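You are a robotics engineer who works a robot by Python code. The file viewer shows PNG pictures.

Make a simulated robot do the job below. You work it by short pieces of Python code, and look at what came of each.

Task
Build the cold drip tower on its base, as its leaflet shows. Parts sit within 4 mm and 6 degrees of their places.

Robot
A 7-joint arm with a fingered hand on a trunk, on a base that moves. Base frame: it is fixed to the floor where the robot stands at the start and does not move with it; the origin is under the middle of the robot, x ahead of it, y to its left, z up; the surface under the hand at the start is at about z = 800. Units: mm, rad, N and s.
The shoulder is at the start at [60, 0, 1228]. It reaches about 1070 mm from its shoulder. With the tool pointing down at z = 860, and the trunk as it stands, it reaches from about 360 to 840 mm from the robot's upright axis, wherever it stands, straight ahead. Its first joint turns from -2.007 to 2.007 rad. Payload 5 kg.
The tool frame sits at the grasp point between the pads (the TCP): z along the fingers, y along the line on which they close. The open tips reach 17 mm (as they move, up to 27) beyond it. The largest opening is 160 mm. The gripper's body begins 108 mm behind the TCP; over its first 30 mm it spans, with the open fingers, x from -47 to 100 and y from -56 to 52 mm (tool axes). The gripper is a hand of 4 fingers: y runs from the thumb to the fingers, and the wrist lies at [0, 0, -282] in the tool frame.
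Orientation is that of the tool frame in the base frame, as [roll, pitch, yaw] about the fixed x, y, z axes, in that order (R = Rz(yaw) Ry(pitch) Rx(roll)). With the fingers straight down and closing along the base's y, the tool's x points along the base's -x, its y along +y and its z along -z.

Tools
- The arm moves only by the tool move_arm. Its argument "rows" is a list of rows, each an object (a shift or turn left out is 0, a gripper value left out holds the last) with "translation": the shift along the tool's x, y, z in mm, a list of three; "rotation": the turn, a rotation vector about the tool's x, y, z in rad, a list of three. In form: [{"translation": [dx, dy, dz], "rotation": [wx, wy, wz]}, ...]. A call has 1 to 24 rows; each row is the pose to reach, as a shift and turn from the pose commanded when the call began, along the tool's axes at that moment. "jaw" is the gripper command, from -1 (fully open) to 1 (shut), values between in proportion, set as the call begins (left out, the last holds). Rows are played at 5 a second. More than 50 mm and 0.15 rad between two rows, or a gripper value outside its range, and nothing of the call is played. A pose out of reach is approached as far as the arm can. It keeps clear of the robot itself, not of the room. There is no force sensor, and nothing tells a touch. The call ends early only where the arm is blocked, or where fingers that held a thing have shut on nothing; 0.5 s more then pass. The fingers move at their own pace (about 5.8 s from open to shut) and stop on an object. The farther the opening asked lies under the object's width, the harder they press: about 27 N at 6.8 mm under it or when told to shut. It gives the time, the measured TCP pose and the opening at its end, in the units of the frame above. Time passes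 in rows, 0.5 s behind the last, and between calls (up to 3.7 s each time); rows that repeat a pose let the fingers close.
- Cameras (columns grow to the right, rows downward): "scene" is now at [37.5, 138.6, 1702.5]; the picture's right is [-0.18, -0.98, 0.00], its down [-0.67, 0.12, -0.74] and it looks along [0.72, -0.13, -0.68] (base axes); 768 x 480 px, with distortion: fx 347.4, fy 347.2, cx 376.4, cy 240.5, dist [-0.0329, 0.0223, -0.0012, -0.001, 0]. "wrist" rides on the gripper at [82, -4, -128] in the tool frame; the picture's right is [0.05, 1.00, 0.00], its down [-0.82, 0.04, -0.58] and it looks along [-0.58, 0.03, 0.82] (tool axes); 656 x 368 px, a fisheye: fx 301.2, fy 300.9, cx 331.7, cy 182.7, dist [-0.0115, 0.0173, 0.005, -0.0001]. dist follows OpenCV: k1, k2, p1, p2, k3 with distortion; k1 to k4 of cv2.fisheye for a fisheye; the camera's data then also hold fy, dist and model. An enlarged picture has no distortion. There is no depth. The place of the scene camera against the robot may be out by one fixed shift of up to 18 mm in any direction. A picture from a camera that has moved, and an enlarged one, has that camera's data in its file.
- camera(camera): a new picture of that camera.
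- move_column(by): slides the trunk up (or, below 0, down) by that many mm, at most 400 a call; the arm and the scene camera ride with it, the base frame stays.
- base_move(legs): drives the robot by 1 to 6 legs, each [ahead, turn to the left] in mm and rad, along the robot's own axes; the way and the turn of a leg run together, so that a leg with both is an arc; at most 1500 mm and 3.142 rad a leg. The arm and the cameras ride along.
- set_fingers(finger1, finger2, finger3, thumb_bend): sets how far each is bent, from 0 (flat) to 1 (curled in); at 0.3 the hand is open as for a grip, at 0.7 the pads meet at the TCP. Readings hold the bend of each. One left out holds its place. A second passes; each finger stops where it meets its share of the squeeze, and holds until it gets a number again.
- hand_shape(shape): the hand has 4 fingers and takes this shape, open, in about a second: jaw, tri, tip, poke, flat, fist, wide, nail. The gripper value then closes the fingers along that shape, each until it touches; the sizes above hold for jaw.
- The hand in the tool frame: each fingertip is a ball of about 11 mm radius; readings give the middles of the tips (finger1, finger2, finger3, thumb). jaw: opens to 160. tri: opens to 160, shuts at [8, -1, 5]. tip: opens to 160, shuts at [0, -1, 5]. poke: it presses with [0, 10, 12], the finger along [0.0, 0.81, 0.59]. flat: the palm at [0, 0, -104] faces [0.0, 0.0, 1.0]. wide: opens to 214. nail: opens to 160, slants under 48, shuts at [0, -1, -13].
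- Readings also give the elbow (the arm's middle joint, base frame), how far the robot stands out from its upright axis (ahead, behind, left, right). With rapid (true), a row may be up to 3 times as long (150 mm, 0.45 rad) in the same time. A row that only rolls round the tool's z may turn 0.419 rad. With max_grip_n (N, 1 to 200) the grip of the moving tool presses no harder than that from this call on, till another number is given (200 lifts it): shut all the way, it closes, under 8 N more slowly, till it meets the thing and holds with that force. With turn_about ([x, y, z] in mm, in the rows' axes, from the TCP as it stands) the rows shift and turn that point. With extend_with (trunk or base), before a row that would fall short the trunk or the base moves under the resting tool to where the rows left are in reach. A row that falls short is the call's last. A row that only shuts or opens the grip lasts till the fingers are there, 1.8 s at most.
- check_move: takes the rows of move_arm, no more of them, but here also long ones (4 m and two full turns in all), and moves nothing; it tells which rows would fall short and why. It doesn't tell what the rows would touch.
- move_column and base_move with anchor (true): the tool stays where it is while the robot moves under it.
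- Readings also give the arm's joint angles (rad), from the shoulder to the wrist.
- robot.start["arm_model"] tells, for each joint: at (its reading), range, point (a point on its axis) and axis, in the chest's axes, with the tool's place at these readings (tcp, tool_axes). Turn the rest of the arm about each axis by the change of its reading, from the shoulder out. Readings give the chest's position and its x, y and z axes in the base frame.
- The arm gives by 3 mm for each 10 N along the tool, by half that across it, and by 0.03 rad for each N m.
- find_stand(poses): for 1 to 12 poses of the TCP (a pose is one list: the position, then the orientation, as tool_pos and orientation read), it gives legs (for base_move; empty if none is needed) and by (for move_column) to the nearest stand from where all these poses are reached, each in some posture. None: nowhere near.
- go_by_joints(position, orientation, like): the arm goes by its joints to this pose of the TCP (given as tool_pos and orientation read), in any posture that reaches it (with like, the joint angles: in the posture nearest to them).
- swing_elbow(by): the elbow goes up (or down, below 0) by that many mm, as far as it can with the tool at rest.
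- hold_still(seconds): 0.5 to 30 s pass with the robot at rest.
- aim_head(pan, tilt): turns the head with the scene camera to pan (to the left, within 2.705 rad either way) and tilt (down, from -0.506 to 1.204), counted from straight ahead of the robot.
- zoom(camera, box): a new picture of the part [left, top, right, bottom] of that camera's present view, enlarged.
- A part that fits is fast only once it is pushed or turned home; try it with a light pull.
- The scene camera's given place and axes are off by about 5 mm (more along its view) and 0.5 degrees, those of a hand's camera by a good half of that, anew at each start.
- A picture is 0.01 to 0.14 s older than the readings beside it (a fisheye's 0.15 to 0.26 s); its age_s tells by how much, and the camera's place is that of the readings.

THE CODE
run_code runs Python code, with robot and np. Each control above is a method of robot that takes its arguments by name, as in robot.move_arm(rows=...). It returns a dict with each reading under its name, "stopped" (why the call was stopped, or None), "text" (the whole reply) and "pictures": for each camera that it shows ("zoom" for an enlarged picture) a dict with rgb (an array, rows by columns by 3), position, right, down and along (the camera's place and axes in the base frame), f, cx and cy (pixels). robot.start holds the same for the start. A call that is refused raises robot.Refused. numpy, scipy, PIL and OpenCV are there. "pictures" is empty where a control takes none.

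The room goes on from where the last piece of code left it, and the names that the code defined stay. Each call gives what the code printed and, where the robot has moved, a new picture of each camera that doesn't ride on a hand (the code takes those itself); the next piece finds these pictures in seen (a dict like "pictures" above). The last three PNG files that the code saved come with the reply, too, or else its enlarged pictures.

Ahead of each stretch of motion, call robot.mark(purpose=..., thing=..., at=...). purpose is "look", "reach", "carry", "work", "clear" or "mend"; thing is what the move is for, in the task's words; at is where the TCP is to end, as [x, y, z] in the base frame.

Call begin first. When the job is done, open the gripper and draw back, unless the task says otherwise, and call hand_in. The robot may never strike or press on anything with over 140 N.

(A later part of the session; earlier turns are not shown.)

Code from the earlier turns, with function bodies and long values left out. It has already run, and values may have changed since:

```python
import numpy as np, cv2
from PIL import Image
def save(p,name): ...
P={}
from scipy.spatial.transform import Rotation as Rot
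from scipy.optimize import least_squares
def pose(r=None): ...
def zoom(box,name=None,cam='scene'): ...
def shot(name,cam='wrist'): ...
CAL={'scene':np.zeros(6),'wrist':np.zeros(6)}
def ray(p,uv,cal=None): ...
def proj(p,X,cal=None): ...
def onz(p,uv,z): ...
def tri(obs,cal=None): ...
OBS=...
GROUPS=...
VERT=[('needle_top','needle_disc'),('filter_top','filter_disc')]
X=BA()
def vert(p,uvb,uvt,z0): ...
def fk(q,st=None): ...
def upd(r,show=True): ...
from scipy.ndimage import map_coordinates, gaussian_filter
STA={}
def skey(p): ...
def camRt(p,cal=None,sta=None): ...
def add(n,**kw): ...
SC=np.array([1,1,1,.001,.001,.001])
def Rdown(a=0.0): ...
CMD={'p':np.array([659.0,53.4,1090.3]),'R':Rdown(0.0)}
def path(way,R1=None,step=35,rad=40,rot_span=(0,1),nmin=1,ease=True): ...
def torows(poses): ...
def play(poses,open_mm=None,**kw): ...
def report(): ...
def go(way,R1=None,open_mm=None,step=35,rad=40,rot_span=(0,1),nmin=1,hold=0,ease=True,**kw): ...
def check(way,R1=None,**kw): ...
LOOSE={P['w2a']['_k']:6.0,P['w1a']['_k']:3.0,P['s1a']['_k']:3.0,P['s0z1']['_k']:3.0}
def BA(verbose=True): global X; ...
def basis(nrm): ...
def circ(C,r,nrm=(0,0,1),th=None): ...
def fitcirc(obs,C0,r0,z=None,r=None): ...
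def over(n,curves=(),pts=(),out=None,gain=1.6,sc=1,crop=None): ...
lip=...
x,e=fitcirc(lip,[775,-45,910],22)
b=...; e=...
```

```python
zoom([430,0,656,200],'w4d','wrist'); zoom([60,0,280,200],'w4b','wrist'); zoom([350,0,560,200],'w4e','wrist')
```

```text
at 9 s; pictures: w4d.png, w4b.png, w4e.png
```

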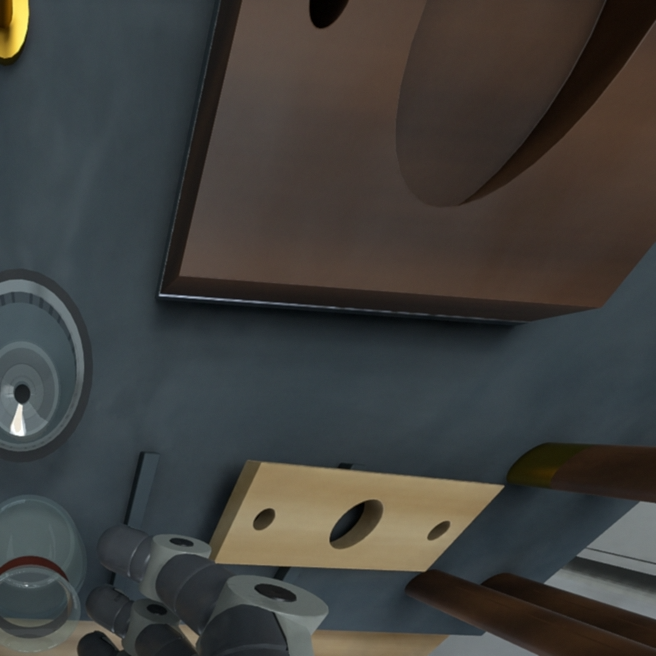

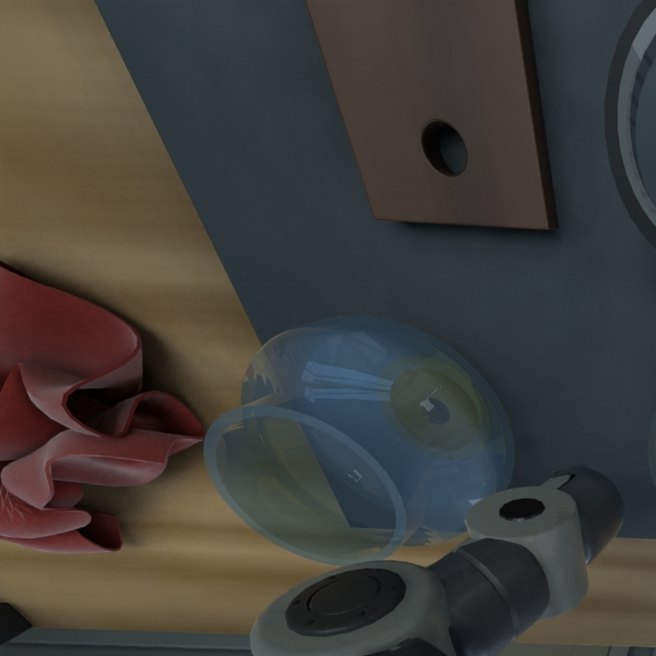

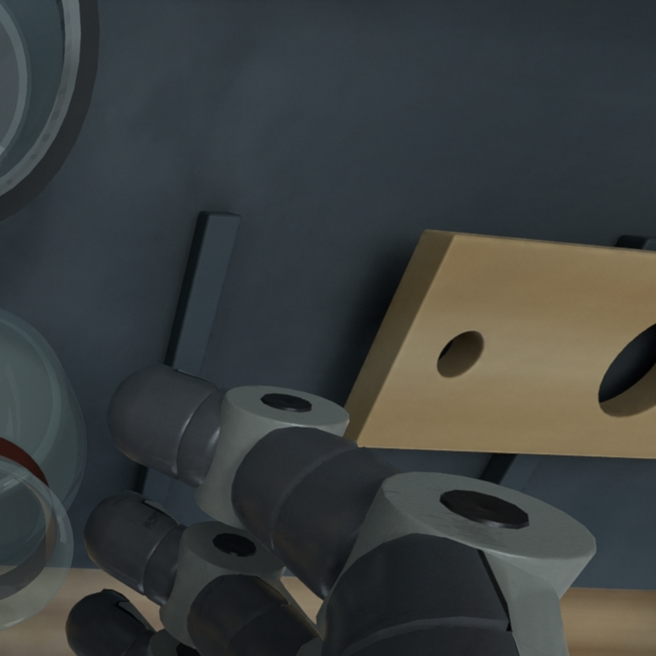

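```python
add('w4d',base_cFL=(603,307),base_cFR=(179,275.5),lsh_hR=(264.5,519.5),lsh_hL=(438.5,530.5),lsh_cNL=(504.5,485),lsh_cNR=(261,462),lsh_cFL=(422,572),rail_N=(151,453))
add('w4b',dsh_hF=(444.5,148),dsh_cFL=(549,229.5),dsh_cFR=(375,218.5),t4a=(522,509.5))
add('w4e',lsh_hR=(461,354),lsh_cNR=(455,233.5),lsh_cFR=(366,446),rail_N=(225,214),f4a=(286,402.5),f4b=(484,509.5))
add('s4a',f4a=(236,385),f4b=(216.5,316),t4a=(515.5,274.5),rail_F=(149,343.5),lsh_cFR=(48,456))
add('s3a',rail_F=(69,418))
def camtool(p):
    tp,tR=pose(p['st']); camRt(p); return tR.T@p['_R'],tR.T@(np.array(p['position'])-tp)
for n in ['w1a','w2a','w3a','w4a']: print(camtool(P[n])[1],Rot.from_matrix(camtool(P[n])[0]).as_rotvec()*1000)
BA(['base_h','f3','t3','f4','t4','dsh_h'])
lip.append(('w4a',[(169,325),(479,325),(327,186),(322,448)]))
x,e=fitcirc([lip[0],lip[1],lip[4]],[775,-45,910],22);print(x,e)
def tipsW(st):
    tp,tR=pose(st); return tp+np.array(st['fingertips'])@tR.T
def ball(n,C,r=11):
    R,t=camRt(P[n]); d=C-t; L=np.linalg.norm(d); return circ(C-d/L*r*r/L,r*np.sqrt(1-r*r/L/L),d)
over('w4a',[ball('w4a',C) for C in tipsW(P['w4a']['st'])]+[circ(x[:3],x[3])])
over('s4a',[ball('s4a',C) for C in tipsW(P['w4a']['st'])]+[circ(x[:3],x[3])])
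zoom([400,145,550,238],'l6')
```

```text
[  80.29   -5.49 -127.84] [-488.2  -463.14 1468.91]
[  81.47   -5.25 -127.69] [-491.18 -467.13 1466.07]
[  81.98   -6.51 -128.87] [-490.95 -468.64 1463.68]
[  81.63   -5.07 -128.22] [-492.03 -466.8  1466.56]
cal [  3.02   8.85 -16.2    8.26   1.6    1.42   0.02   0.41   1.1   -4.17   3.86   0.02] 
sd [3.15 2.79 6.05 2.11 2.86 2.76 1.97 1.99 3.94 2.09 2.34 2.85] 110.7165106778416
scene [  37.5  138.6 1702.5] [-0.04 -0.08 -0.15 -0.13  0.13 -0.2 ]
scene [  37.9  138.1 1702.7] [-0.08  0.37 -0.22  0.02  0.26  0.31]
scene [ 123.2  138.5 1702.7] [ 0.17  0.12 -0.01  0.26  0.13  1.02]
scene [ 125.6  138.5 1706.5] [-0.   -0.43 -0.21  0.68 -0.45 -2.69]
scene [ 125.9  138.4 1703.3] [-0.14  0.3   0.23 -0.24  0.06  1.31]
wrist [ 491.5   47.1 1217.8] [ 0.33 -0.44  1.14 -1.59  0.3  -1.08]
wrist [ 576.5   48.  1218.6] [-0.84  3.41  7.59  3.69  0.73 -0.39]
wrist [ 681.6  -48.3 1127.8] [ 1.22 -0.49 -0.49  0.42  1.38  1.9 ]
wrist [ 698.8  -50.1 1038.8] [-1.25  0.49  0.21 -3.39 -1.55 -0.28]
base_hL [587.17 174.02 850.72] [2.98 2.41 3.78] [0.4 0.2 0.2 0.3 0.4 0.3]
base_hR [587.91  37.2  850.75] [2.91 2.15 3.78] [0.4 0.4 0.3 0.2 0.6 0.2]
dsh_hN [ 553.92 -147.09  835.11] [2.95 2.24 3.83] [0.5 0.5 0.2]
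dsh_hF [ 690.5  -146.01  835.13] [2.91 2.23 3.83] [1.  0.3 0.3 0.7 1.2 0.6 0.3 0.6]
f3a [ 716.66   18.36 1018.02] [2.88 2.12 3.52] [0.1 0.2]
f3b [ 715.93   23.62 1059.39] [2.88 2.13 3.48] [0.  0.1]
t3a [ 744.36 -100.1  1022.52] [3.04 2.26 3.79] [0.9 0.3]
t4a [ 761.87 -100.03  936.27] [3.15 2.32 4.05] [0.7 1.3]
f4a [736.59  10.84 926.28] [2.9  2.14 3.64] [0.2 0.4]
f4b [735.65  18.54 967.75] [2.89 2.15 3.56] [0.3 1. ]
[777.71 -45.56 918.48  24.26] 0.5128876022135671
at 9 s; pictures: o_w4a.png, o_s4a.png, l6.png
```

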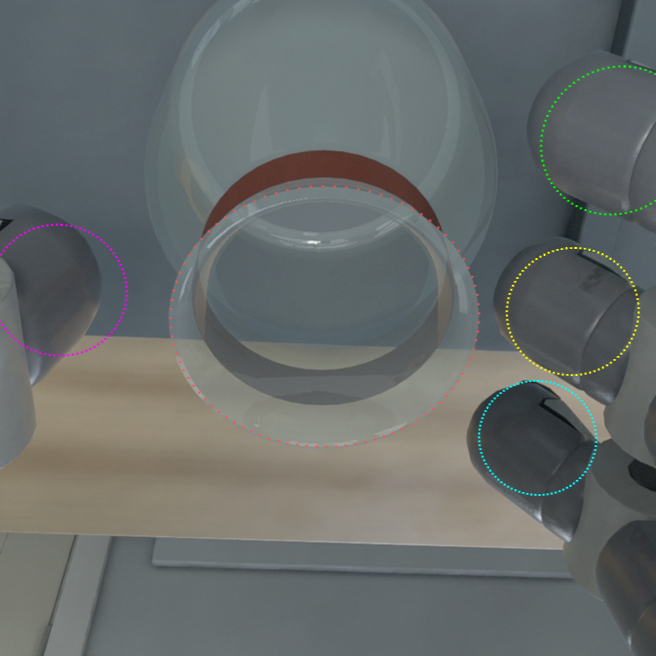

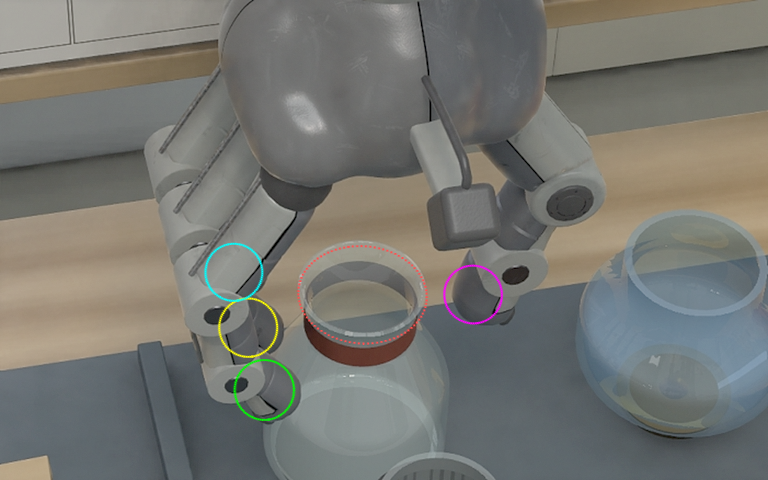

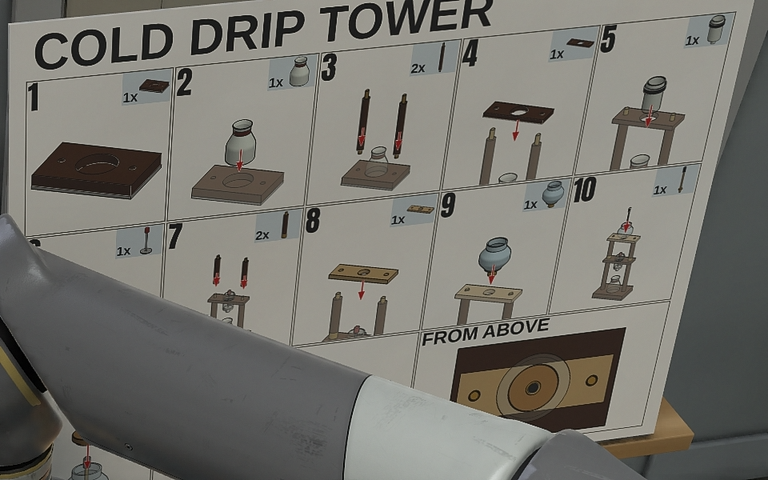

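```python
ms=[camtool(P[n]) for n in ['w1a','w2a','w3a','w4a']]
MR=Rot.from_matrix([m[0] for m in ms]).mean().as_matrix(); MT=np.array([81.5,-5.5,-128.3])
def fixw(p):
    if p.get('cam')!='wrist' or 'tool' in p: return
    camRt(p); tp,tR=pose(p['st']); R2=p['_R']@MR.T; p2=np.array(p['position'])-tR@MT
    tR=Rot.from_matrix([tR,R2]).mean().as_matrix(); tp=(tp+p2)/2
    p['raw']=(np.array(p['position']),p['_R']); p['tool']=(tp,tR); p['_R']=tR@MR; p['position']=tp+tR@MT
for p in P.values(): fixw(p)
_z=zoom
def zoom(box,name=None,cam='scene'):
    p=_z(box,name,cam); fixw(p); p['cmd']=(CMD['p'].copy(),CMD['R'].copy()); return p
def mount(cal=None):
    c=(cal or CAL)['wrist']; return MR@Rot.from_rotvec(c[3:]).as_matrix(), MT+MR@c[:3]
def toolof(n):
    R,t=camRt(P[n]); mR,mT=mount(); tR=R@mR.T; return t-tR@mT,tR
def edges(n,uv,nr,k=6,sm=0.8,sign=0):
    p=P[n]
    if '_g' not in p: p['_g']=[gaussian_filter(np.sqrt(p['rgb'][...,c].astype(float)+4)*16,sm) for c in range(3)]
    s=np.arange(-k,k+.01,.25); out=[];st=[]
    H,W=p['rgb'].shape[:2]
    for q,m in zip(uv,nr):
        tg=np.array([-m[1],m[0]]); prof=0
        for o in (-1.5,0,1.5):
            pts=q+o*tg+s[:,None]*m; prof=prof+np.stack([map_coordinates(g,[pts[:,1],pts[:,0]],order=1,mode='nearest') for g in p['_g']],1)/3
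        d=gaussian_filter(np.gradient(prof,axis=0)*4,(2,0)); g=np.linalg.norm(d,axis=1)
        if sign: g=g*(np.sign(d.sum(1))==sign)
        i=np.argmax(g); ok=0<i<len(s)-1 and k<q[0]<W-k and k<q[1]<H-k
        out.append(q+s[i]*m); st.append(g[i] if ok else 0)
    return np.array(out),np.array(st)
def curve_edges(n,C,k=6,sign=0):
    uv=proj(n,C); tg=np.gradient(uv,axis=0); nr=np.stack([tg[:,1],-tg[:,0]],1); nr/=np.linalg.norm(nr,axis=1)[:,None]
    return edges(n,uv,nr,k,sign=sign)
def arc_edges(n,c,r,a0,a1,k=7):
    th=np.radians(np.linspace(a0,a1,12)); nr=np.stack([np.cos(th),np.sin(th)],1); e,s=edges(n,np.array(c)+r*nr,nr,k); return e[s>1.5]
SIL=[('w4a',0,arc_edges('w4a',(603,128),76,115,245)),('w4a',1,arc_edges('w4a',(558,300),65,120,245)),('w4a',2,arc_edges('w4a',(524,437),57,135,250)),('w4a',3,arc_edges('w4a',(34,275),68,-70,30))]
def silres(cal,rb):
    mR,mT=mount(cal);res=[]
    for n,i,e in SIL:
        p=P[n];d=np.c_[(e-[p['cx'],p['cy']])/p['f'],np.ones(len(e))]@mR.T;d/=np.linalg.norm(d,axis=1)[:,None]
        C=np.array(p['st']['fingertips'][i]); C=np.array([[30,0,-30,0][i],C[1],[6,6,6,4.4][i]])
        res.append(np.linalg.norm(np.cross(C-mT,d),axis=1)-rb)
    return np.concatenate(res)
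s=least_squares(lambda x:np.r_[silres({'wrist':np.r_[x[:3],CAL['wrist'][3:]]},x[3]),(x[3]-11)*.3,x[2]/10],[0,0,0,11]);print(s.x,s.fun.round(1))
im=P['w4a']['rgb'].copy()
for n,i,e in SIL:
    for q in e: cv2.circle(im,(int(round(q[0])),int(round(q[1]))),1,(0,255,0),-1)
Image.fromarray(im).save('t.png')
```

```text
[ 2.14  2.25  7.08 11.11] [-0.4 -0.4 -0.2 -0.1 -0.1  0.2  0.2  0.1  0.1  0.1 -0.1 -0.4 -0.2  0.4  0.   0.3 -0.1  0.3  0.3  0.2  0.   0.  -0.  -0.3 -0.2 -0.   0.1  0.   0.2
  0.2  0.   0.  -0.1 -0.3 -0.3 -0.6  0.4  0.3  0.3  0.1  0.1 -0.1 -0.1 -0.1 -0.   0.1 -0.2  0.3  0.   0.7]
at 9 s; pictures: t.png
```

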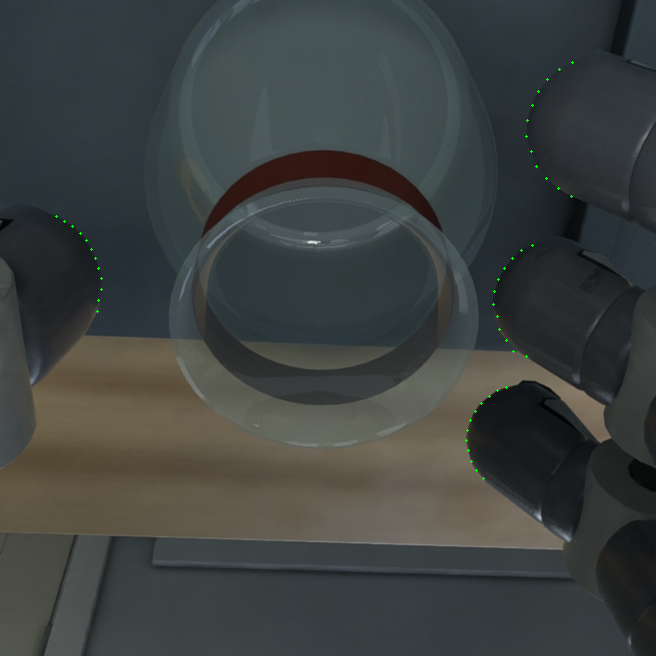

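```python
SIL+=[('w3a',0,arc_edges('w3a',(645,436),80,120,245)),('w3a',1,arc_edges('w3a',(593,610),66,150,245)),('w3a',3,arc_edges('w3a',(-5,584),72,-65,30))]
def BA(verbose=True):
    global X
    names=[k for k in OBS if len(OBS[k])>=2]
    pics=sorted({n for k in names for n,_ in OBS[k]})
    for n in pics: camRt(P[n])
    keys=sorted({P[n]['_k'] for n in pics}); ns=len(keys)
    sig=np.array([np.array([.6,.6,.6,1.7,1.7,1.7])*([LOOSE.get(k,1)]*3+[1]*3) for k in keys])
    X0=np.array([X[k] if k in X else tri(OBS[k])[0] for k in names])
    per={n:([i for i,k in enumerate(names) for m,_ in OBS[k] if m==n],np.array([uv for k in names for m,uv in OBS[k] if m==n])) for n in pics}
    o=12+6*ns
    def f(x):
        cal={'scene':x[:6]*SC,'wrist':x[6:12]*SC}; sta=dict(zip(keys,x[12:o].reshape(-1,6)*SC)); XX=x[o:].reshape(-1,3);Xd=dict(zip(names,XX))
        r=[x[:6]/[10,10,13,7,7,7],x[6:12]/[2.5,2.5,5,4,4,4],(x[12:o].reshape(-1,6)/sig).ravel(),silres(cal,11.1)/0.8]
        cache={}
        for n in pics:
            p=P[n]
            if p['_k'] not in cache: cache[p['_k']]=camRt(p,cal,sta)
            R,t=cache[p['_k']];c=(XX[per[n][0]]-t)@R
            r.append((c[:,:2]/c[:,2:]*p['f']+[p['cx'],p['cy']]-per[n][1]).ravel()/0.7)
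        for g in GROUPS:
            zz=np.array([Xd[k][2] for k in g if k in Xd]); r.append((zz-zz.mean())/0.1)
        for a,b in VERT:
            if a in Xd and b in Xd: r.append((Xd[a][:2]-Xd[b][:2])/1.0)
        return np.concatenate(r)
    s=least_squares(f,np.r_[CAL['scene']/SC,CAL['wrist']/SC,np.array([STA.get(k,np.zeros(6))/SC for k in keys]).ravel(),X0.ravel()],loss='soft_l1',f_scale=2,x_scale='jac',max_nfev=25)
    CAL['scene']=s.x[:6]*SC;CAL['wrist']=s.x[6:12]*SC
    STA.update(dict(zip(keys,s.x[12:o].reshape(-1,6)*SC)))
    X.update(dict(zip(names,s.x[o:].reshape(-1,3))))
    sd=np.sqrt(np.diag(np.linalg.inv(s.jac.T@s.jac)))
    print('cal',s.x[:12],'\nsd',sd[:12],s.cost)
    for k in keys: print(k[0],np.array(k[1:4]),STA[k]/SC)
    for i,k in enumerate(names):
        if verbose is True or (verbose and any(k.startswith(v) for v in verbose)): print(k,X[k],sd[o+3*i:o+3+3*i],np.array([np.linalg.norm(proj(n,X[k])-uv) for n,uv in OBS[k]]).round(1))
BA(['base','dsh','lsh_h','needle','filter'])
x,e=fitcirc([lip[0],lip[1],lip[4]],[775,-45,910],22);print(x,e)
x2,e=fitcirc([lip[4]],[775,-45,910],22,z=x[2]);print(x2,e)
tp,tR=toolof('w4a');print(tp,tR.T@(x2[:3]-tp))
```

```text
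cal [  1.06   8.84 -10.59   8.31   0.21  -0.13   1.9    2.38   6.84  -3.91   5.1   -1.85] 
sd [2.4  2.04 5.04 2.03 2.45 2.26 0.32 0.34 0.52 1.96 2.   2.15] 115.12999296449973
scene [  37.5  138.6 1702.5] [ 0.07 -0.02 -0.14 -0.14  0.18 -0.18]
scene [  37.9  138.1 1702.7] [ 0.05  0.39 -0.17  0.02  0.24  0.2 ]
scene [ 123.2  138.5 1702.7] [0.17 0.15 0.01 0.22 0.05 0.91]
scene [ 125.6  138.5 1706.5] [-0.01 -0.48 -0.22  0.61 -0.41 -2.1 ]
scene [ 125.9  138.4 1703.3] [-0.16  0.29  0.23 -0.27 -0.04  0.92]
wrist [ 491.5   47.1 1217.8] [ 0.16 -0.89  1.56 -0.3   0.05 -0.16]
wrist [ 576.5   48.  1218.6] [-0.73  2.83  7.74  2.72  0.57 -0.47]
wrist [ 681.6  -48.3 1127.8] [ 0.82 -0.45 -0.75 -0.15  1.16  0.69]
wrist [ 698.8  -50.1 1038.8] [-0.83  0.52  0.36 -3.1  -1.23  0.12]
base_hL [591.36 176.03 847.12] [0.97 1.4  1.55] [0.5 0.2 0.2 0.2 0.4 0.4]
base_hR [592.4   39.26 847.15] [0.85 0.82 1.55] [0.4 0.3 0.3 0.2 0.6 0.2]
base_cFL [651.3  203.51 847.07] [0.88 1.51 1.55] [1.2 0.8 2.1 1.5 0.9 0.5 0.1 1.2 0.3]
base_cFR [652.85  12.79 847.1 ] [0.68 0.7  1.54] [1.4 1.  1.  0.3 0.5 2.5 0.3]
base_cNL [530.83 202.33 847.16] [1.23 1.57 1.55] [0.4 0.7 0.4 0.6]
base_cNR [532.78  11.9  847.11] [1.08 0.84 1.55] [0.3 0.4 0.6 0.4]
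dsh_hN [ 558.83 -145.06  831.55] [1.02 1.02 1.64] [0.5 0.5 0.2]
dsh_hF [ 695.38 -143.69  831.57] [0.74 0.9  1.64] [1.  0.3 0.3 0.7 1.2 0.6 0.3 0.6]
dsh_cNL [ 538.71 -114.98  831.58] [1.09 0.96 1.64] [1.  1.2 1. ]
dsh_cNR [ 539.05 -174.07  831.53] [1.13 1.16 1.64] [0.4 0.7 0.8]
dsh_cFL [ 715.21 -114.11  831.53] [0.73 0.77 1.64] [0.2 0.5 0.7 0.4 0.3 0.7 0.2]
lsh_hL [752.53 236.73 833.1 ] [1.01 1.69 1.63] [0.8 0.5 0.  0.3 0.1 1.  0.4 0.3]
lsh_hR [748.23 100.69 848.29] [0.8  0.99 1.52] [0.5 0.3 0.7 0.2 0.2 0.6 0.4 0.2 0.7]
needle_top [587.78 -62.81 924.41] [0.96 0.8  1.47] [0.5 0.4 0.5 0.5]
needle_disc [588.18 -63.55 822.02] [0.98 0.81 1.97] [0.1 0.7 0.4]
filter_disc [544.26 290.3  822.19] [1.33 2.04 1.82] [0.3 0.3 0. ]
filter_top [544.56 290.18 908.77] [1.29 2.03 1.39] [0.2 0.1 0.1]
dsh_cFR [ 715.34 -173.    831.53] [0.8  1.04 1.64] [0.3 0.4 0.7 1.2]
[782.38 -43.08 914.88  24.24] 0.5216611443106807
[782.6  -43.13 914.88  24.4 ] 0.012006028489597753
[781.3  -45.74 910.7 ] [-1.31  2.61 -4.18]
at 9 s; pictures: none, as the robot has not moved
```

```python
tgt=CMD['p']+[1.3,3.7,-4]
robot.mark(purpose='reach',thing='carafe',at=list(tgt))
r=go([tgt],open_mm=0,max_grip_n=14,hold=5)
zoom([235,70,435,270],'w5a','wrist'); zoom([350,245,446,305],'s5a')
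rec=[('s2b',[(279,228),(445,222),(363,149),(361,302)]),('w1a',[(200,385),(383,368),(301,284),(282,474)]),('w2a',[(203,190),(416,170),(322,53),(297,311)])]
print(fitcirc(rec,[590,107,847],38,z=847.1))
print('floor',fitcirc([('s2b',[(363,169.5),(310,189),(420,187)])],[590,107,830],38,r=37.8))
```

```text
t 11.1 cmd [780.3 -42.6 906. ] meas-cmd [0.8 2.1 0.6] rot mrad [ 0.6  1.  -0.6] grip 35.4 
 tips [[30.0, 21.8, 6.3], [0.1, 31.5, 7.0], [-29.8, 21.3, 5.6], [0.2, -33.8, 4.2]] bend [0.64, 0.6, 0.64, 0.59] 
 q [0.792, 1.559, 1.454, 1.452, -2.086, 1.752, -1.454] elbow [447.0, -247.6, 1233.4]
(array([591.9 , 107.58, 847.1 ,  37.58]), np.float64(0.284216385504088))
floor (array([573.34, 109.15, 860.2 ,  37.8 ]), np.float64(5.194067398406332e-12))
at 11 s; pictures: scene, w5a.png, s5a.png
```

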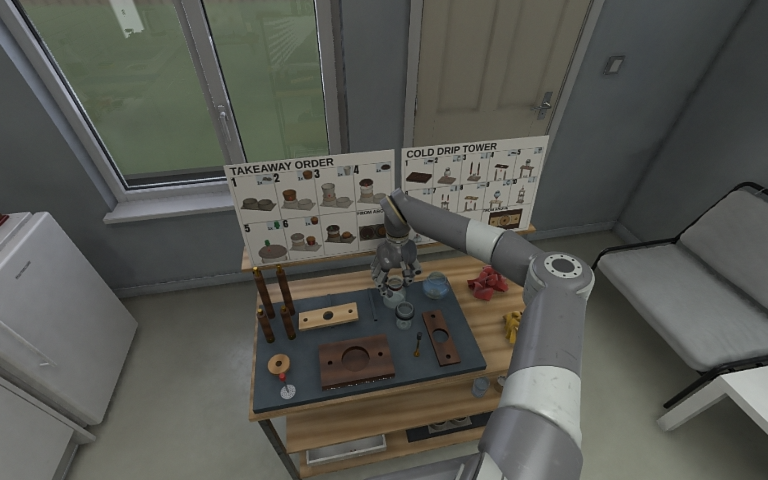

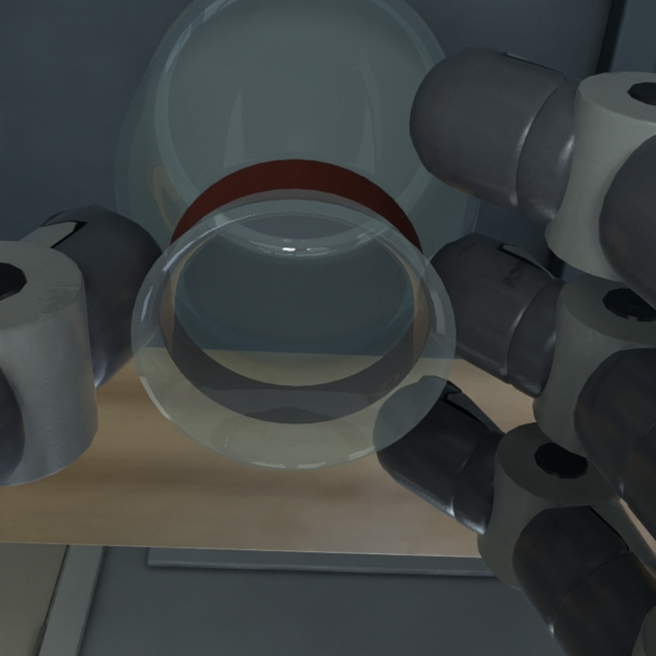

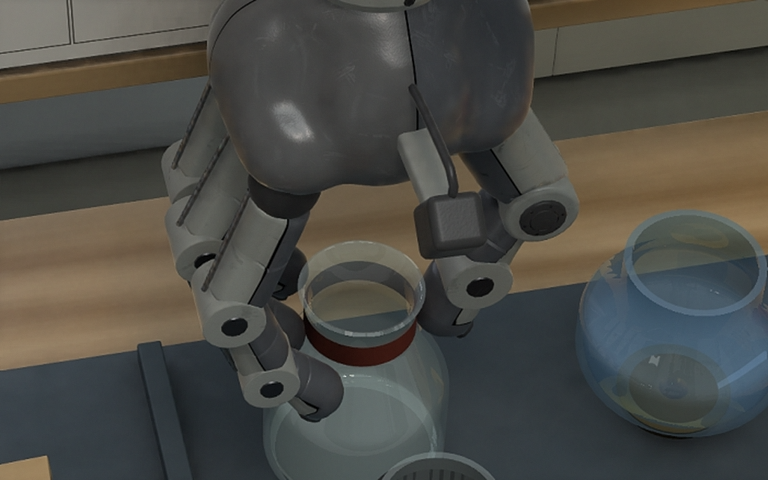

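```python
def oncyl(n,uv,C,r,far=True):
    t,d=ray(n,uv);o=t[:2]-np.array(C[:2]);a=d[:2]@d[:2];b=o@d[:2];c=o@o-r*r
    s=(-b+(1 if far else -1)*np.sqrt(max(b*b-a*c,0)))/a;return t+s*d
REC=np.array([591.9,107.6,847.1])
print(oncyl('s2b',(363,169.5),REC,37.6),oncyl('w3d',(312.5,215),REC,37.6))
robot.mark(purpose='carry',thing='carafe',at=[590,108,942])
p=CMD['p']
r=go([[p[0],p[1],1005],[590,108,1005],[590,108,942]],step=38,rad=50,hold=1)
zoom([235,40,435,270],'w6a','wrist'); zoom([295,300,423,400],'s6a'); zoom([200,0,470,200],'w6b','wrist')
```

```text
[629.19 102.76 829.28] [567.91 136.55 829.32]
t 14.3 cmd [590. 108. 942.] meas-cmd [3.2 0.5 2.2] rot mrad [-2.6  1.   0.6] grip 27.3 
 tips [[29.6, 12.0, 5.8], [0.1, 31.5, 7.0], [-29.8, 6.0, 4.3], [-0.3, -32.1, 3.9]] bend [0.69, 0.6, 0.72, 0.6] 
 q [0.82, 1.529, 1.55, 2.1, -2.135, 1.857, -0.883] elbow [441.0, -258.0, 1238.7]
at 14 s; pictures: scene, w6a.png, s6a.png, w6b.png
```

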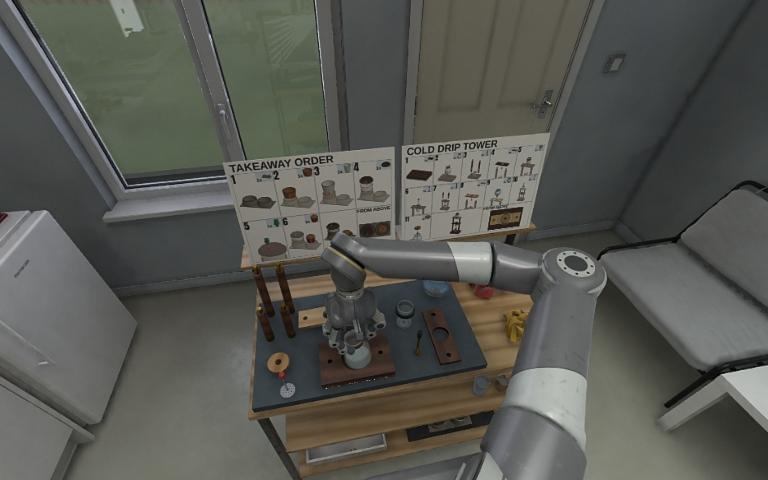

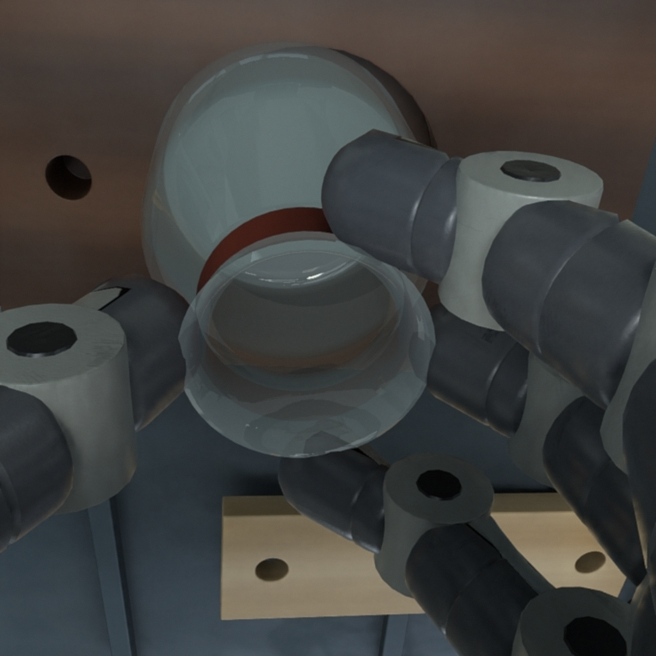

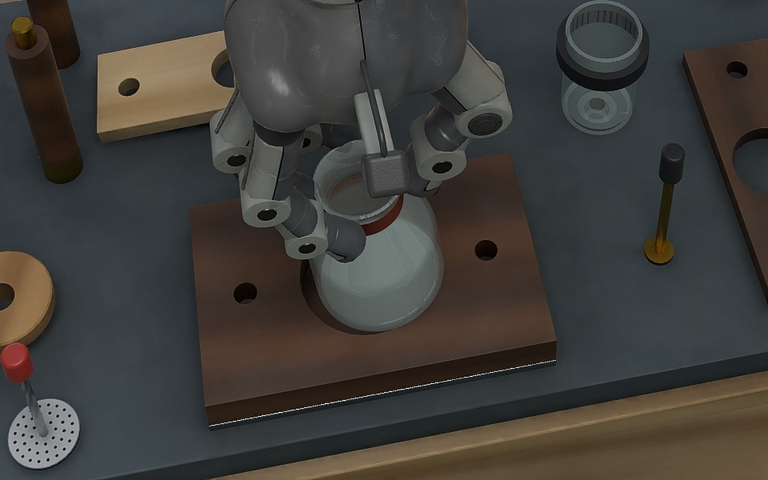

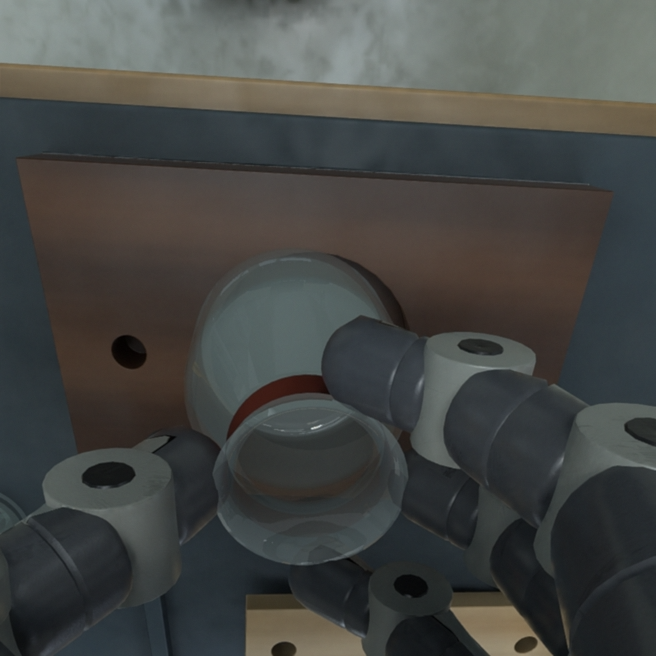

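```python
add('w6a',base_hR=(68.5,177.5),lsh_hR=(271.5,570),lsh_hL=(590,562),lsh_cFR=(221,620))
add('w6b',base_hR=(129,352),base_cNR=(16.5,158),base_cNL=(612.5,191))
add('s6a',base_hL=(245,292.5),base_hR=(486,250),base_cNL=(205,406),base_cNR=(556,340.5),base_cFL=(190,207.5),base_cFR=(511.5,153),lsh_hL=(129,87),dsh_hF=(737,69.5))
BA(['base_h'])
zoom([400,180,480,230],'l7');zoom([455,172,535,222],'l8');zoom([398,198,478,248],'l9')
```

```text
cal [ 1.81  7.94 -6.68  7.58 -0.18  0.05  1.82  2.49  6.84 -3.15  5.52 -1.63] 
sd [2.03 1.85 2.96 1.9  2.21 1.98 0.29 0.31 0.52 1.77 1.78 1.93] 126.18242539065456
scene [  37.5  138.6 1702.5] [ 0.07 -0.2  -0.09  0.01  0.2  -0.15]
scene [  37.9  138.1 1702.7] [-0.06  0.2  -0.01  0.13  0.3   0.11]
scene [ 123.2  138.5 1702.7] [ 0.14  0.14 -0.03  0.21  0.09  0.84]
scene [ 125.4  138.9 1699.1] [ 0.06  0.04  0.06 -0.11 -0.14  0.33]
scene [ 125.6  138.5 1706.5] [-0.03 -0.48 -0.27  0.44 -0.46 -2.48]
scene [ 125.9  138.4 1703.3] [-0.16  0.3   0.24 -0.29 -0.01  0.94]
wrist [ 491.5   47.1 1217.8] [-0.38 -0.06  2.18 -0.4  -0.09 -0.25]
wrist [ 511.   102.5 1071.2] [ 0.13 -0.53  0.47  0.3   0.25 -0.13]
wrist [ 576.5   48.  1218.6] [-1.34  3.31  8.17  2.69  0.61 -0.48]
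wrist [ 681.6  -48.3 1127.8] [ 0.8  -0.25 -0.86 -0.27  0.98  0.74]
wrist [ 698.8  -50.1 1038.8] [-0.89  0.82 -0.09 -2.98 -1.15  0.37]
base_hL [591.85 175.02 848.82] [0.66 0.77 1.03] [0.4 0.2 0.1 0.3 0.6 0.3 0.7]
base_hR [592.94  38.85 848.85] [0.58 0.53 1.03] [0.3 0.2 0.2 0.1 0.8 0.4 0.4 0.3 0.3]
at 14 s; pictures: l7.png, l8.png, l9.png
```

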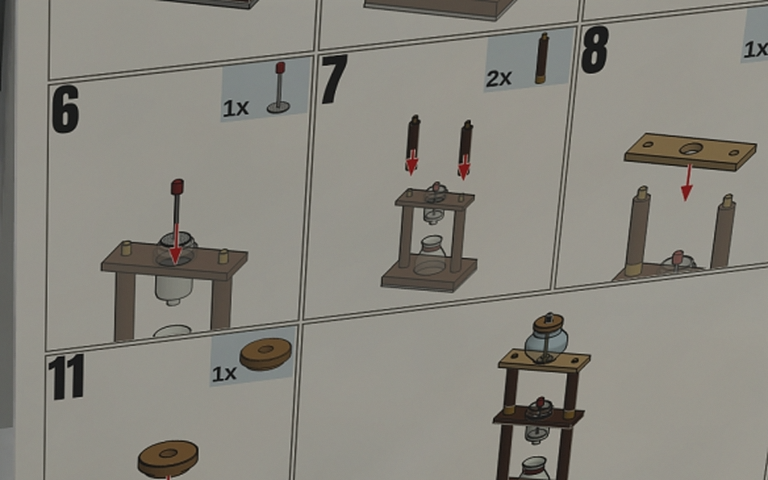

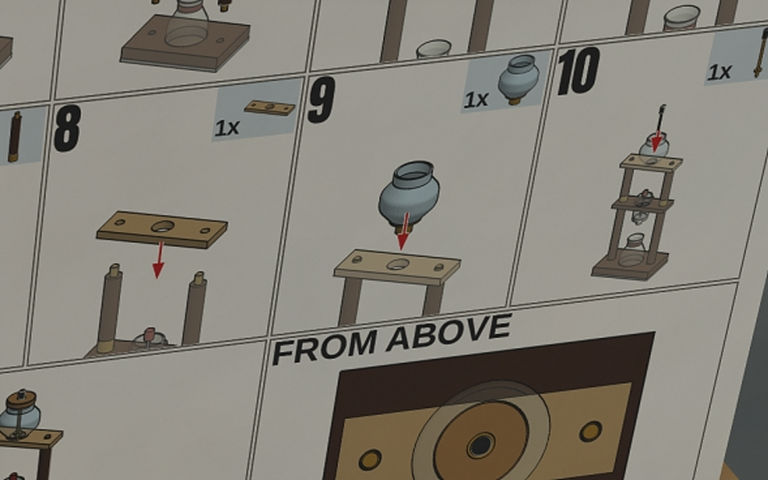

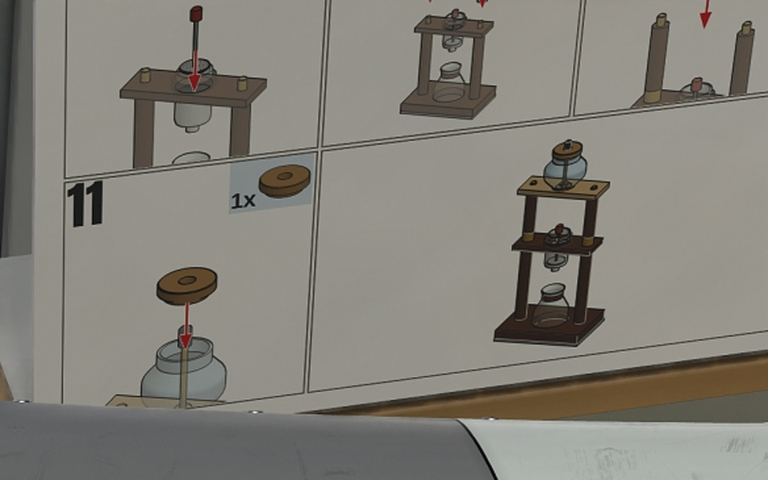

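```python
def onplane(n,uv,C,nrm):
    t,d=ray(n,uv);return t+d*np.dot(np.array(C)-t,nrm)/np.dot(d,nrm)
def ringres(n,uvs,C,nrm,r): return [np.linalg.norm(onplane(n,uv,C,nrm)-C)-r for uv in uvs]
def axis(x): a=np.array([x[0],x[1],1.0]);return a/np.linalg.norm(a)
def fitbody(rings,x0,prior=None):
    # rings: (picture, points, h, r); x = origin(3), slope(2)
    def f(x):
        a=axis(x[3:5]);res=[]
        for n,uvs,h,r in rings: res+=ringres(n,uvs,x[:3]+a*h,a,r)
        if prior is not None: res+=list(prior(x))
        return np.array(res)
    s=least_squares(f,x0,loss='soft_l1',f_scale=.5,x_scale=[1,1,1,.01,.01]);return s.x,s.fun
xl,e=fitcirc([lip[0],lip[1],lip[4]],[775,-45,910],22);print(xl)
print('band',fitcirc([('w4a',[(325,150),(240,181),(410,180)]),('s4a',[(360,365),(320,350),(400,351)]),('w2b',[(428,509),(470,526)])],[780,-45,900],21))
for zb in (822,825,828):
    C=np.array([xl[0],xl[1],zb]);print(zb,[np.round(ringres(n,u,C,np.array([0,0,1.]),0),1) for n,u in [('w3a',[(300,268),(240,286),(360,286)]),('s2c',[(197,232),(262,286),(220,274)]),('w2b',[(465,407),(520,428)])]])
print(fitcirc(rec,[590,107,847],38,z=848.8))
zoom([330,325,394,375],'s6b');zoom([255,40,385,215],'w6c','wrist')
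```

```text
[782.01 -43.13 916.02  24.12]
band (array([778.73, -42.15, 903.45,  21.01]), np.float64(0.8844369463099753))
822 [array([35.2, 34.8, 35.7]), array([36. , 30.6, 33.1]), array([33.9, 35. ])]
825 [array([35.8, 35.3, 36.2]), array([35.9, 32.9, 34.8]), array([35.1, 36.3])]
828 [array([36.4, 35.8, 36.7]), array([35.8, 35.2, 36.5]), array([36.3, 37.6])]
(array([592.36, 106.85, 848.8 ,  37.41]), np.float64(0.2731116582802784))
at 14 s; pictures: s6b.png, w6c.png
```

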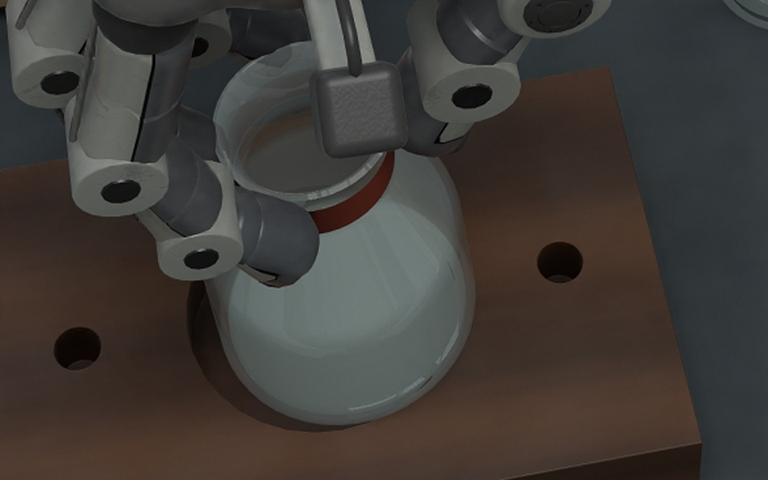

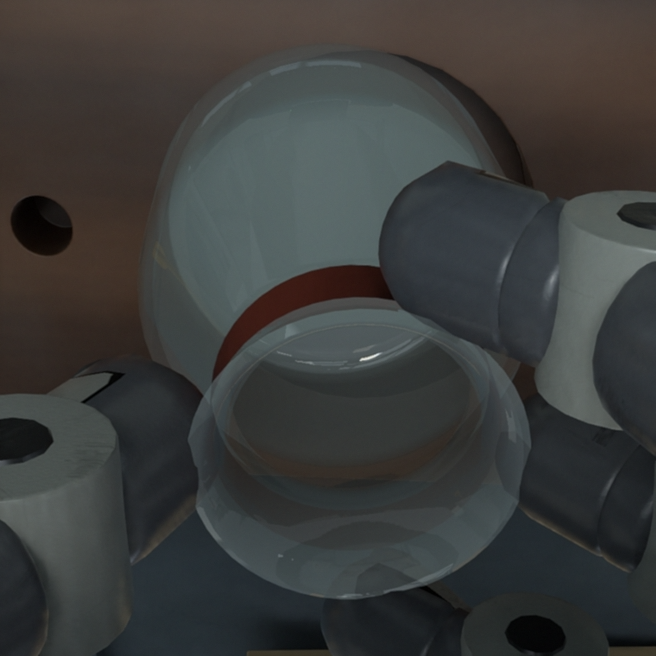

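```python
rings=[('w6c',[(189,440),(531,447),(360,599),(365,310),(240,558)],95,24.1),('s6b',[(214,125),(300,41),(300,204),(245,186)],95,24.1),
('w6c',[(330,44),(245,68),(200,103),(420,70)],6.5,36.0),('s6b',[(335,424),(270,403),(420,393),(465,338)],6.5,36.0)]
x,e=fitbody(rings,[592,100,858,0,.1]);print(x,e.round(1)); a=axis(x[3:]);print(a*100,np.degrees(np.arccos(a[2])))
for n in ['w6c','s6b']: over(n,[circ(x[:3]+a*95,24.1,a),circ(x[:3]+a*6.5,36,a),circ(x[:3]+a*77,21.3,a),circ([592.4,106.9,848.8],37.4)])
print(toolof('w6c'))
```

```text
[588.97 100.01 848.17   0.04   0.08] [-0.1  0.2  0.3 -0.2 -0.6 -0.5  0.2  0.8 -0.4  0.2 -0.2 -0.2  0.1  0.6 -0.7 -0.1  0.2]
[ 3.62  8.01 99.61] 5.043670227722412
(array([592.58, 108.26, 942.79]), array([[-1.,  0.,  0.],
       [ 0.,  1., -0.],
       [-0., -0., -1.]]))
at 14 s; pictures: o_w6c.png, o_s6b.png
```

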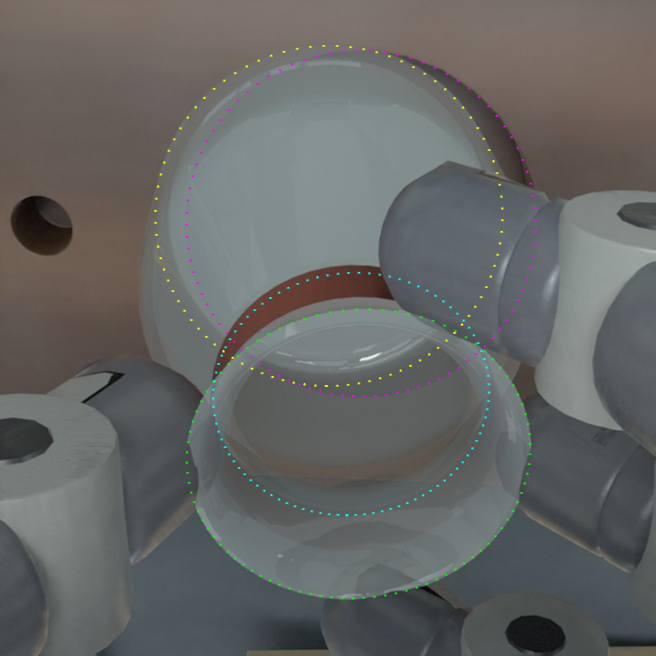

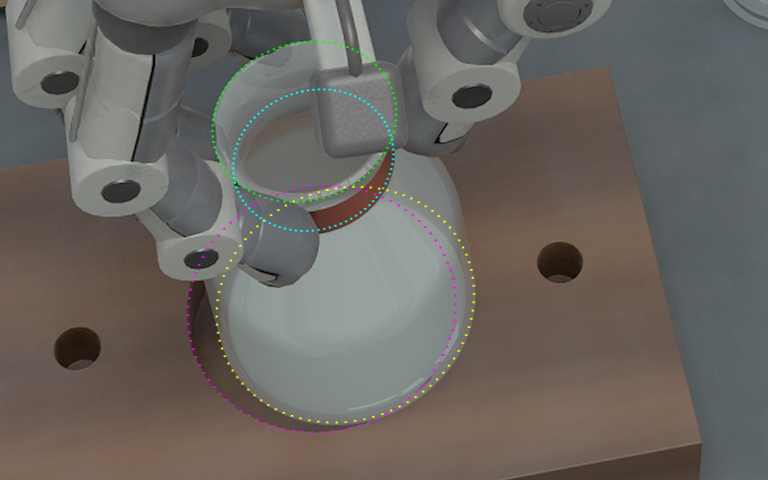

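```python
def align_rot(a,b=(0,0,1)):
    a=np.array(a,float);b=np.array(b,float);c=np.cross(a,b);s=np.linalg.norm(c)
    return Rot.from_rotvec(c/max(s,1e-12)*np.arctan2(s,a@b)).as_matrix()
def correct(n,pt,goal,dR=np.eye(3)):
    # new command that takes the held point pt (as seen at station n) to goal and turns by dR
    tp,tR=toolof(n); cp,cR=P[n]['cmd']; new=np.array(goal,float)+dR@(tp-np.array(pt)); return cp+new-tp,dR@cR
p1,R1=correct('w6c',x[:3],[592.4,106.9,850],align_rot(a));print(p1)
robot.mark(purpose='carry',thing='carafe',at=list(p1-[0,0,19]))
r=go([p1],R1,nmin=3,hold=1)
zoom([200,0,470,200],'w7b','wrist');zoom([330,325,394,375],'s7b');zoom([255,40,385,215],'w7c','wrist')
```

```text
[589.99 107.27 944.25]
t 15.2 cmd [589.99 107.27 944.25] meas-cmd [ 3.11 -0.17 -0.65] rot mrad [ 2.3 -3.8 -0. ] grip 27.5 
 tips [[29.6, 12.0, 5.8], [0.1, 31.5, 7.0], [-29.4, 6.1, 4.8], [-0.3, -32.1, 3.9]] bend [0.69, 0.6, 0.72, 0.6] 
 q [0.892, 1.574, 1.574, 2.145, -2.142, 1.794, -0.876] elbow [421.7, -275.3, 1224.9]
at 15 s; pictures: scene, w7b.png, s7b.png, w7c.png
```

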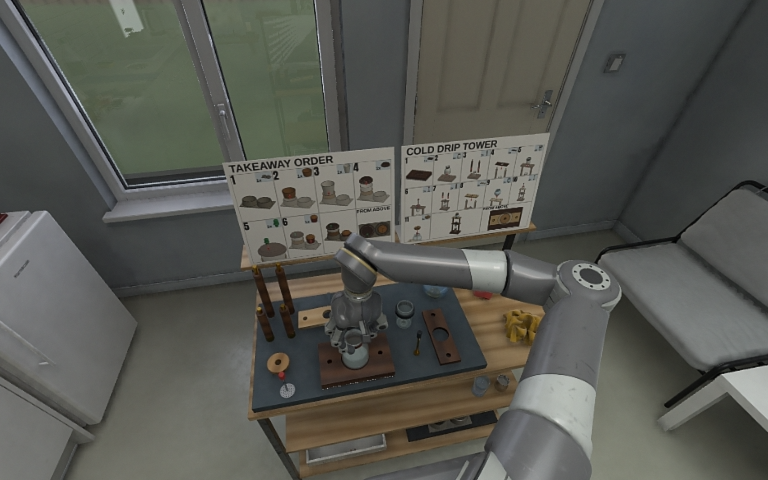

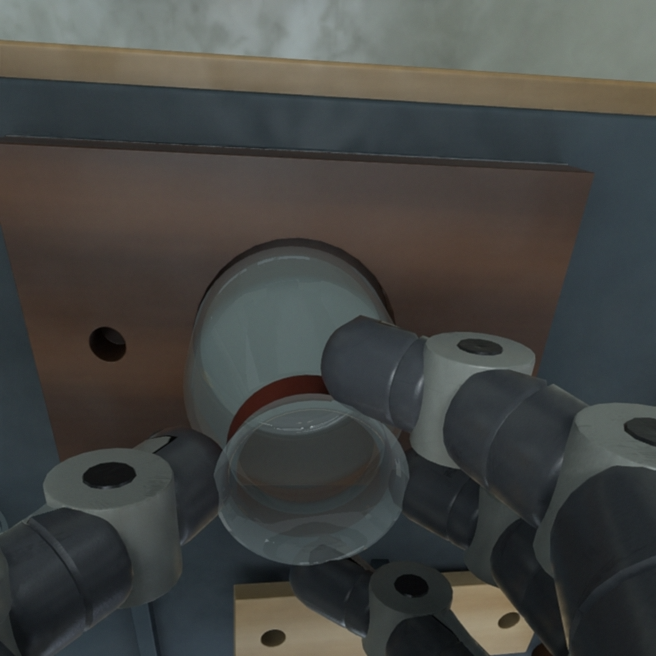

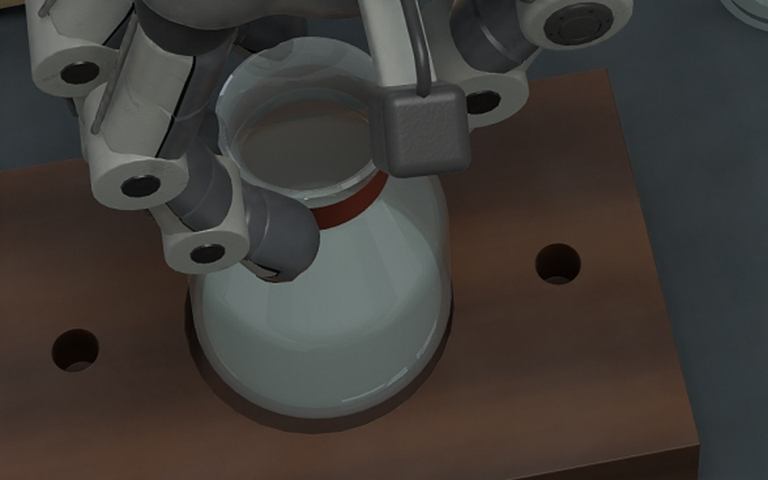

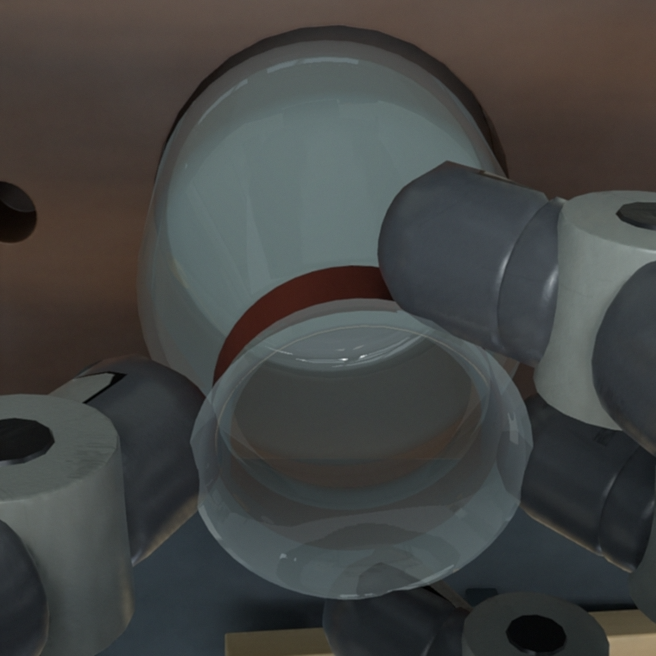

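```python
r=go([CMD['p']-[0,0,19.5]],step=6)
zoom([330,325,394,375],'s8b');zoom([255,40,385,215],'w8c','wrist')
```

```text
t 16.2 cmd [589.99 107.27 924.75] meas-cmd [0.61 0.63 3.45] rot mrad [ 2.3 -5.8 -0. ] grip 27.1 
 tips [[29.6, 12.0, 5.8], [0.1, 31.5, 7.0], [-29.4, 6.1, 4.8], [-0.3, -32.1, 3.9]] bend [0.69, 0.6, 0.72, 0.6] 
 q [0.892, 1.614, 1.541, 2.149, -2.19, 1.784, -0.869] elbow [422.0, -277.2, 1214.2]
at 16 s; pictures: scene, s8b.png, w8c.png
```

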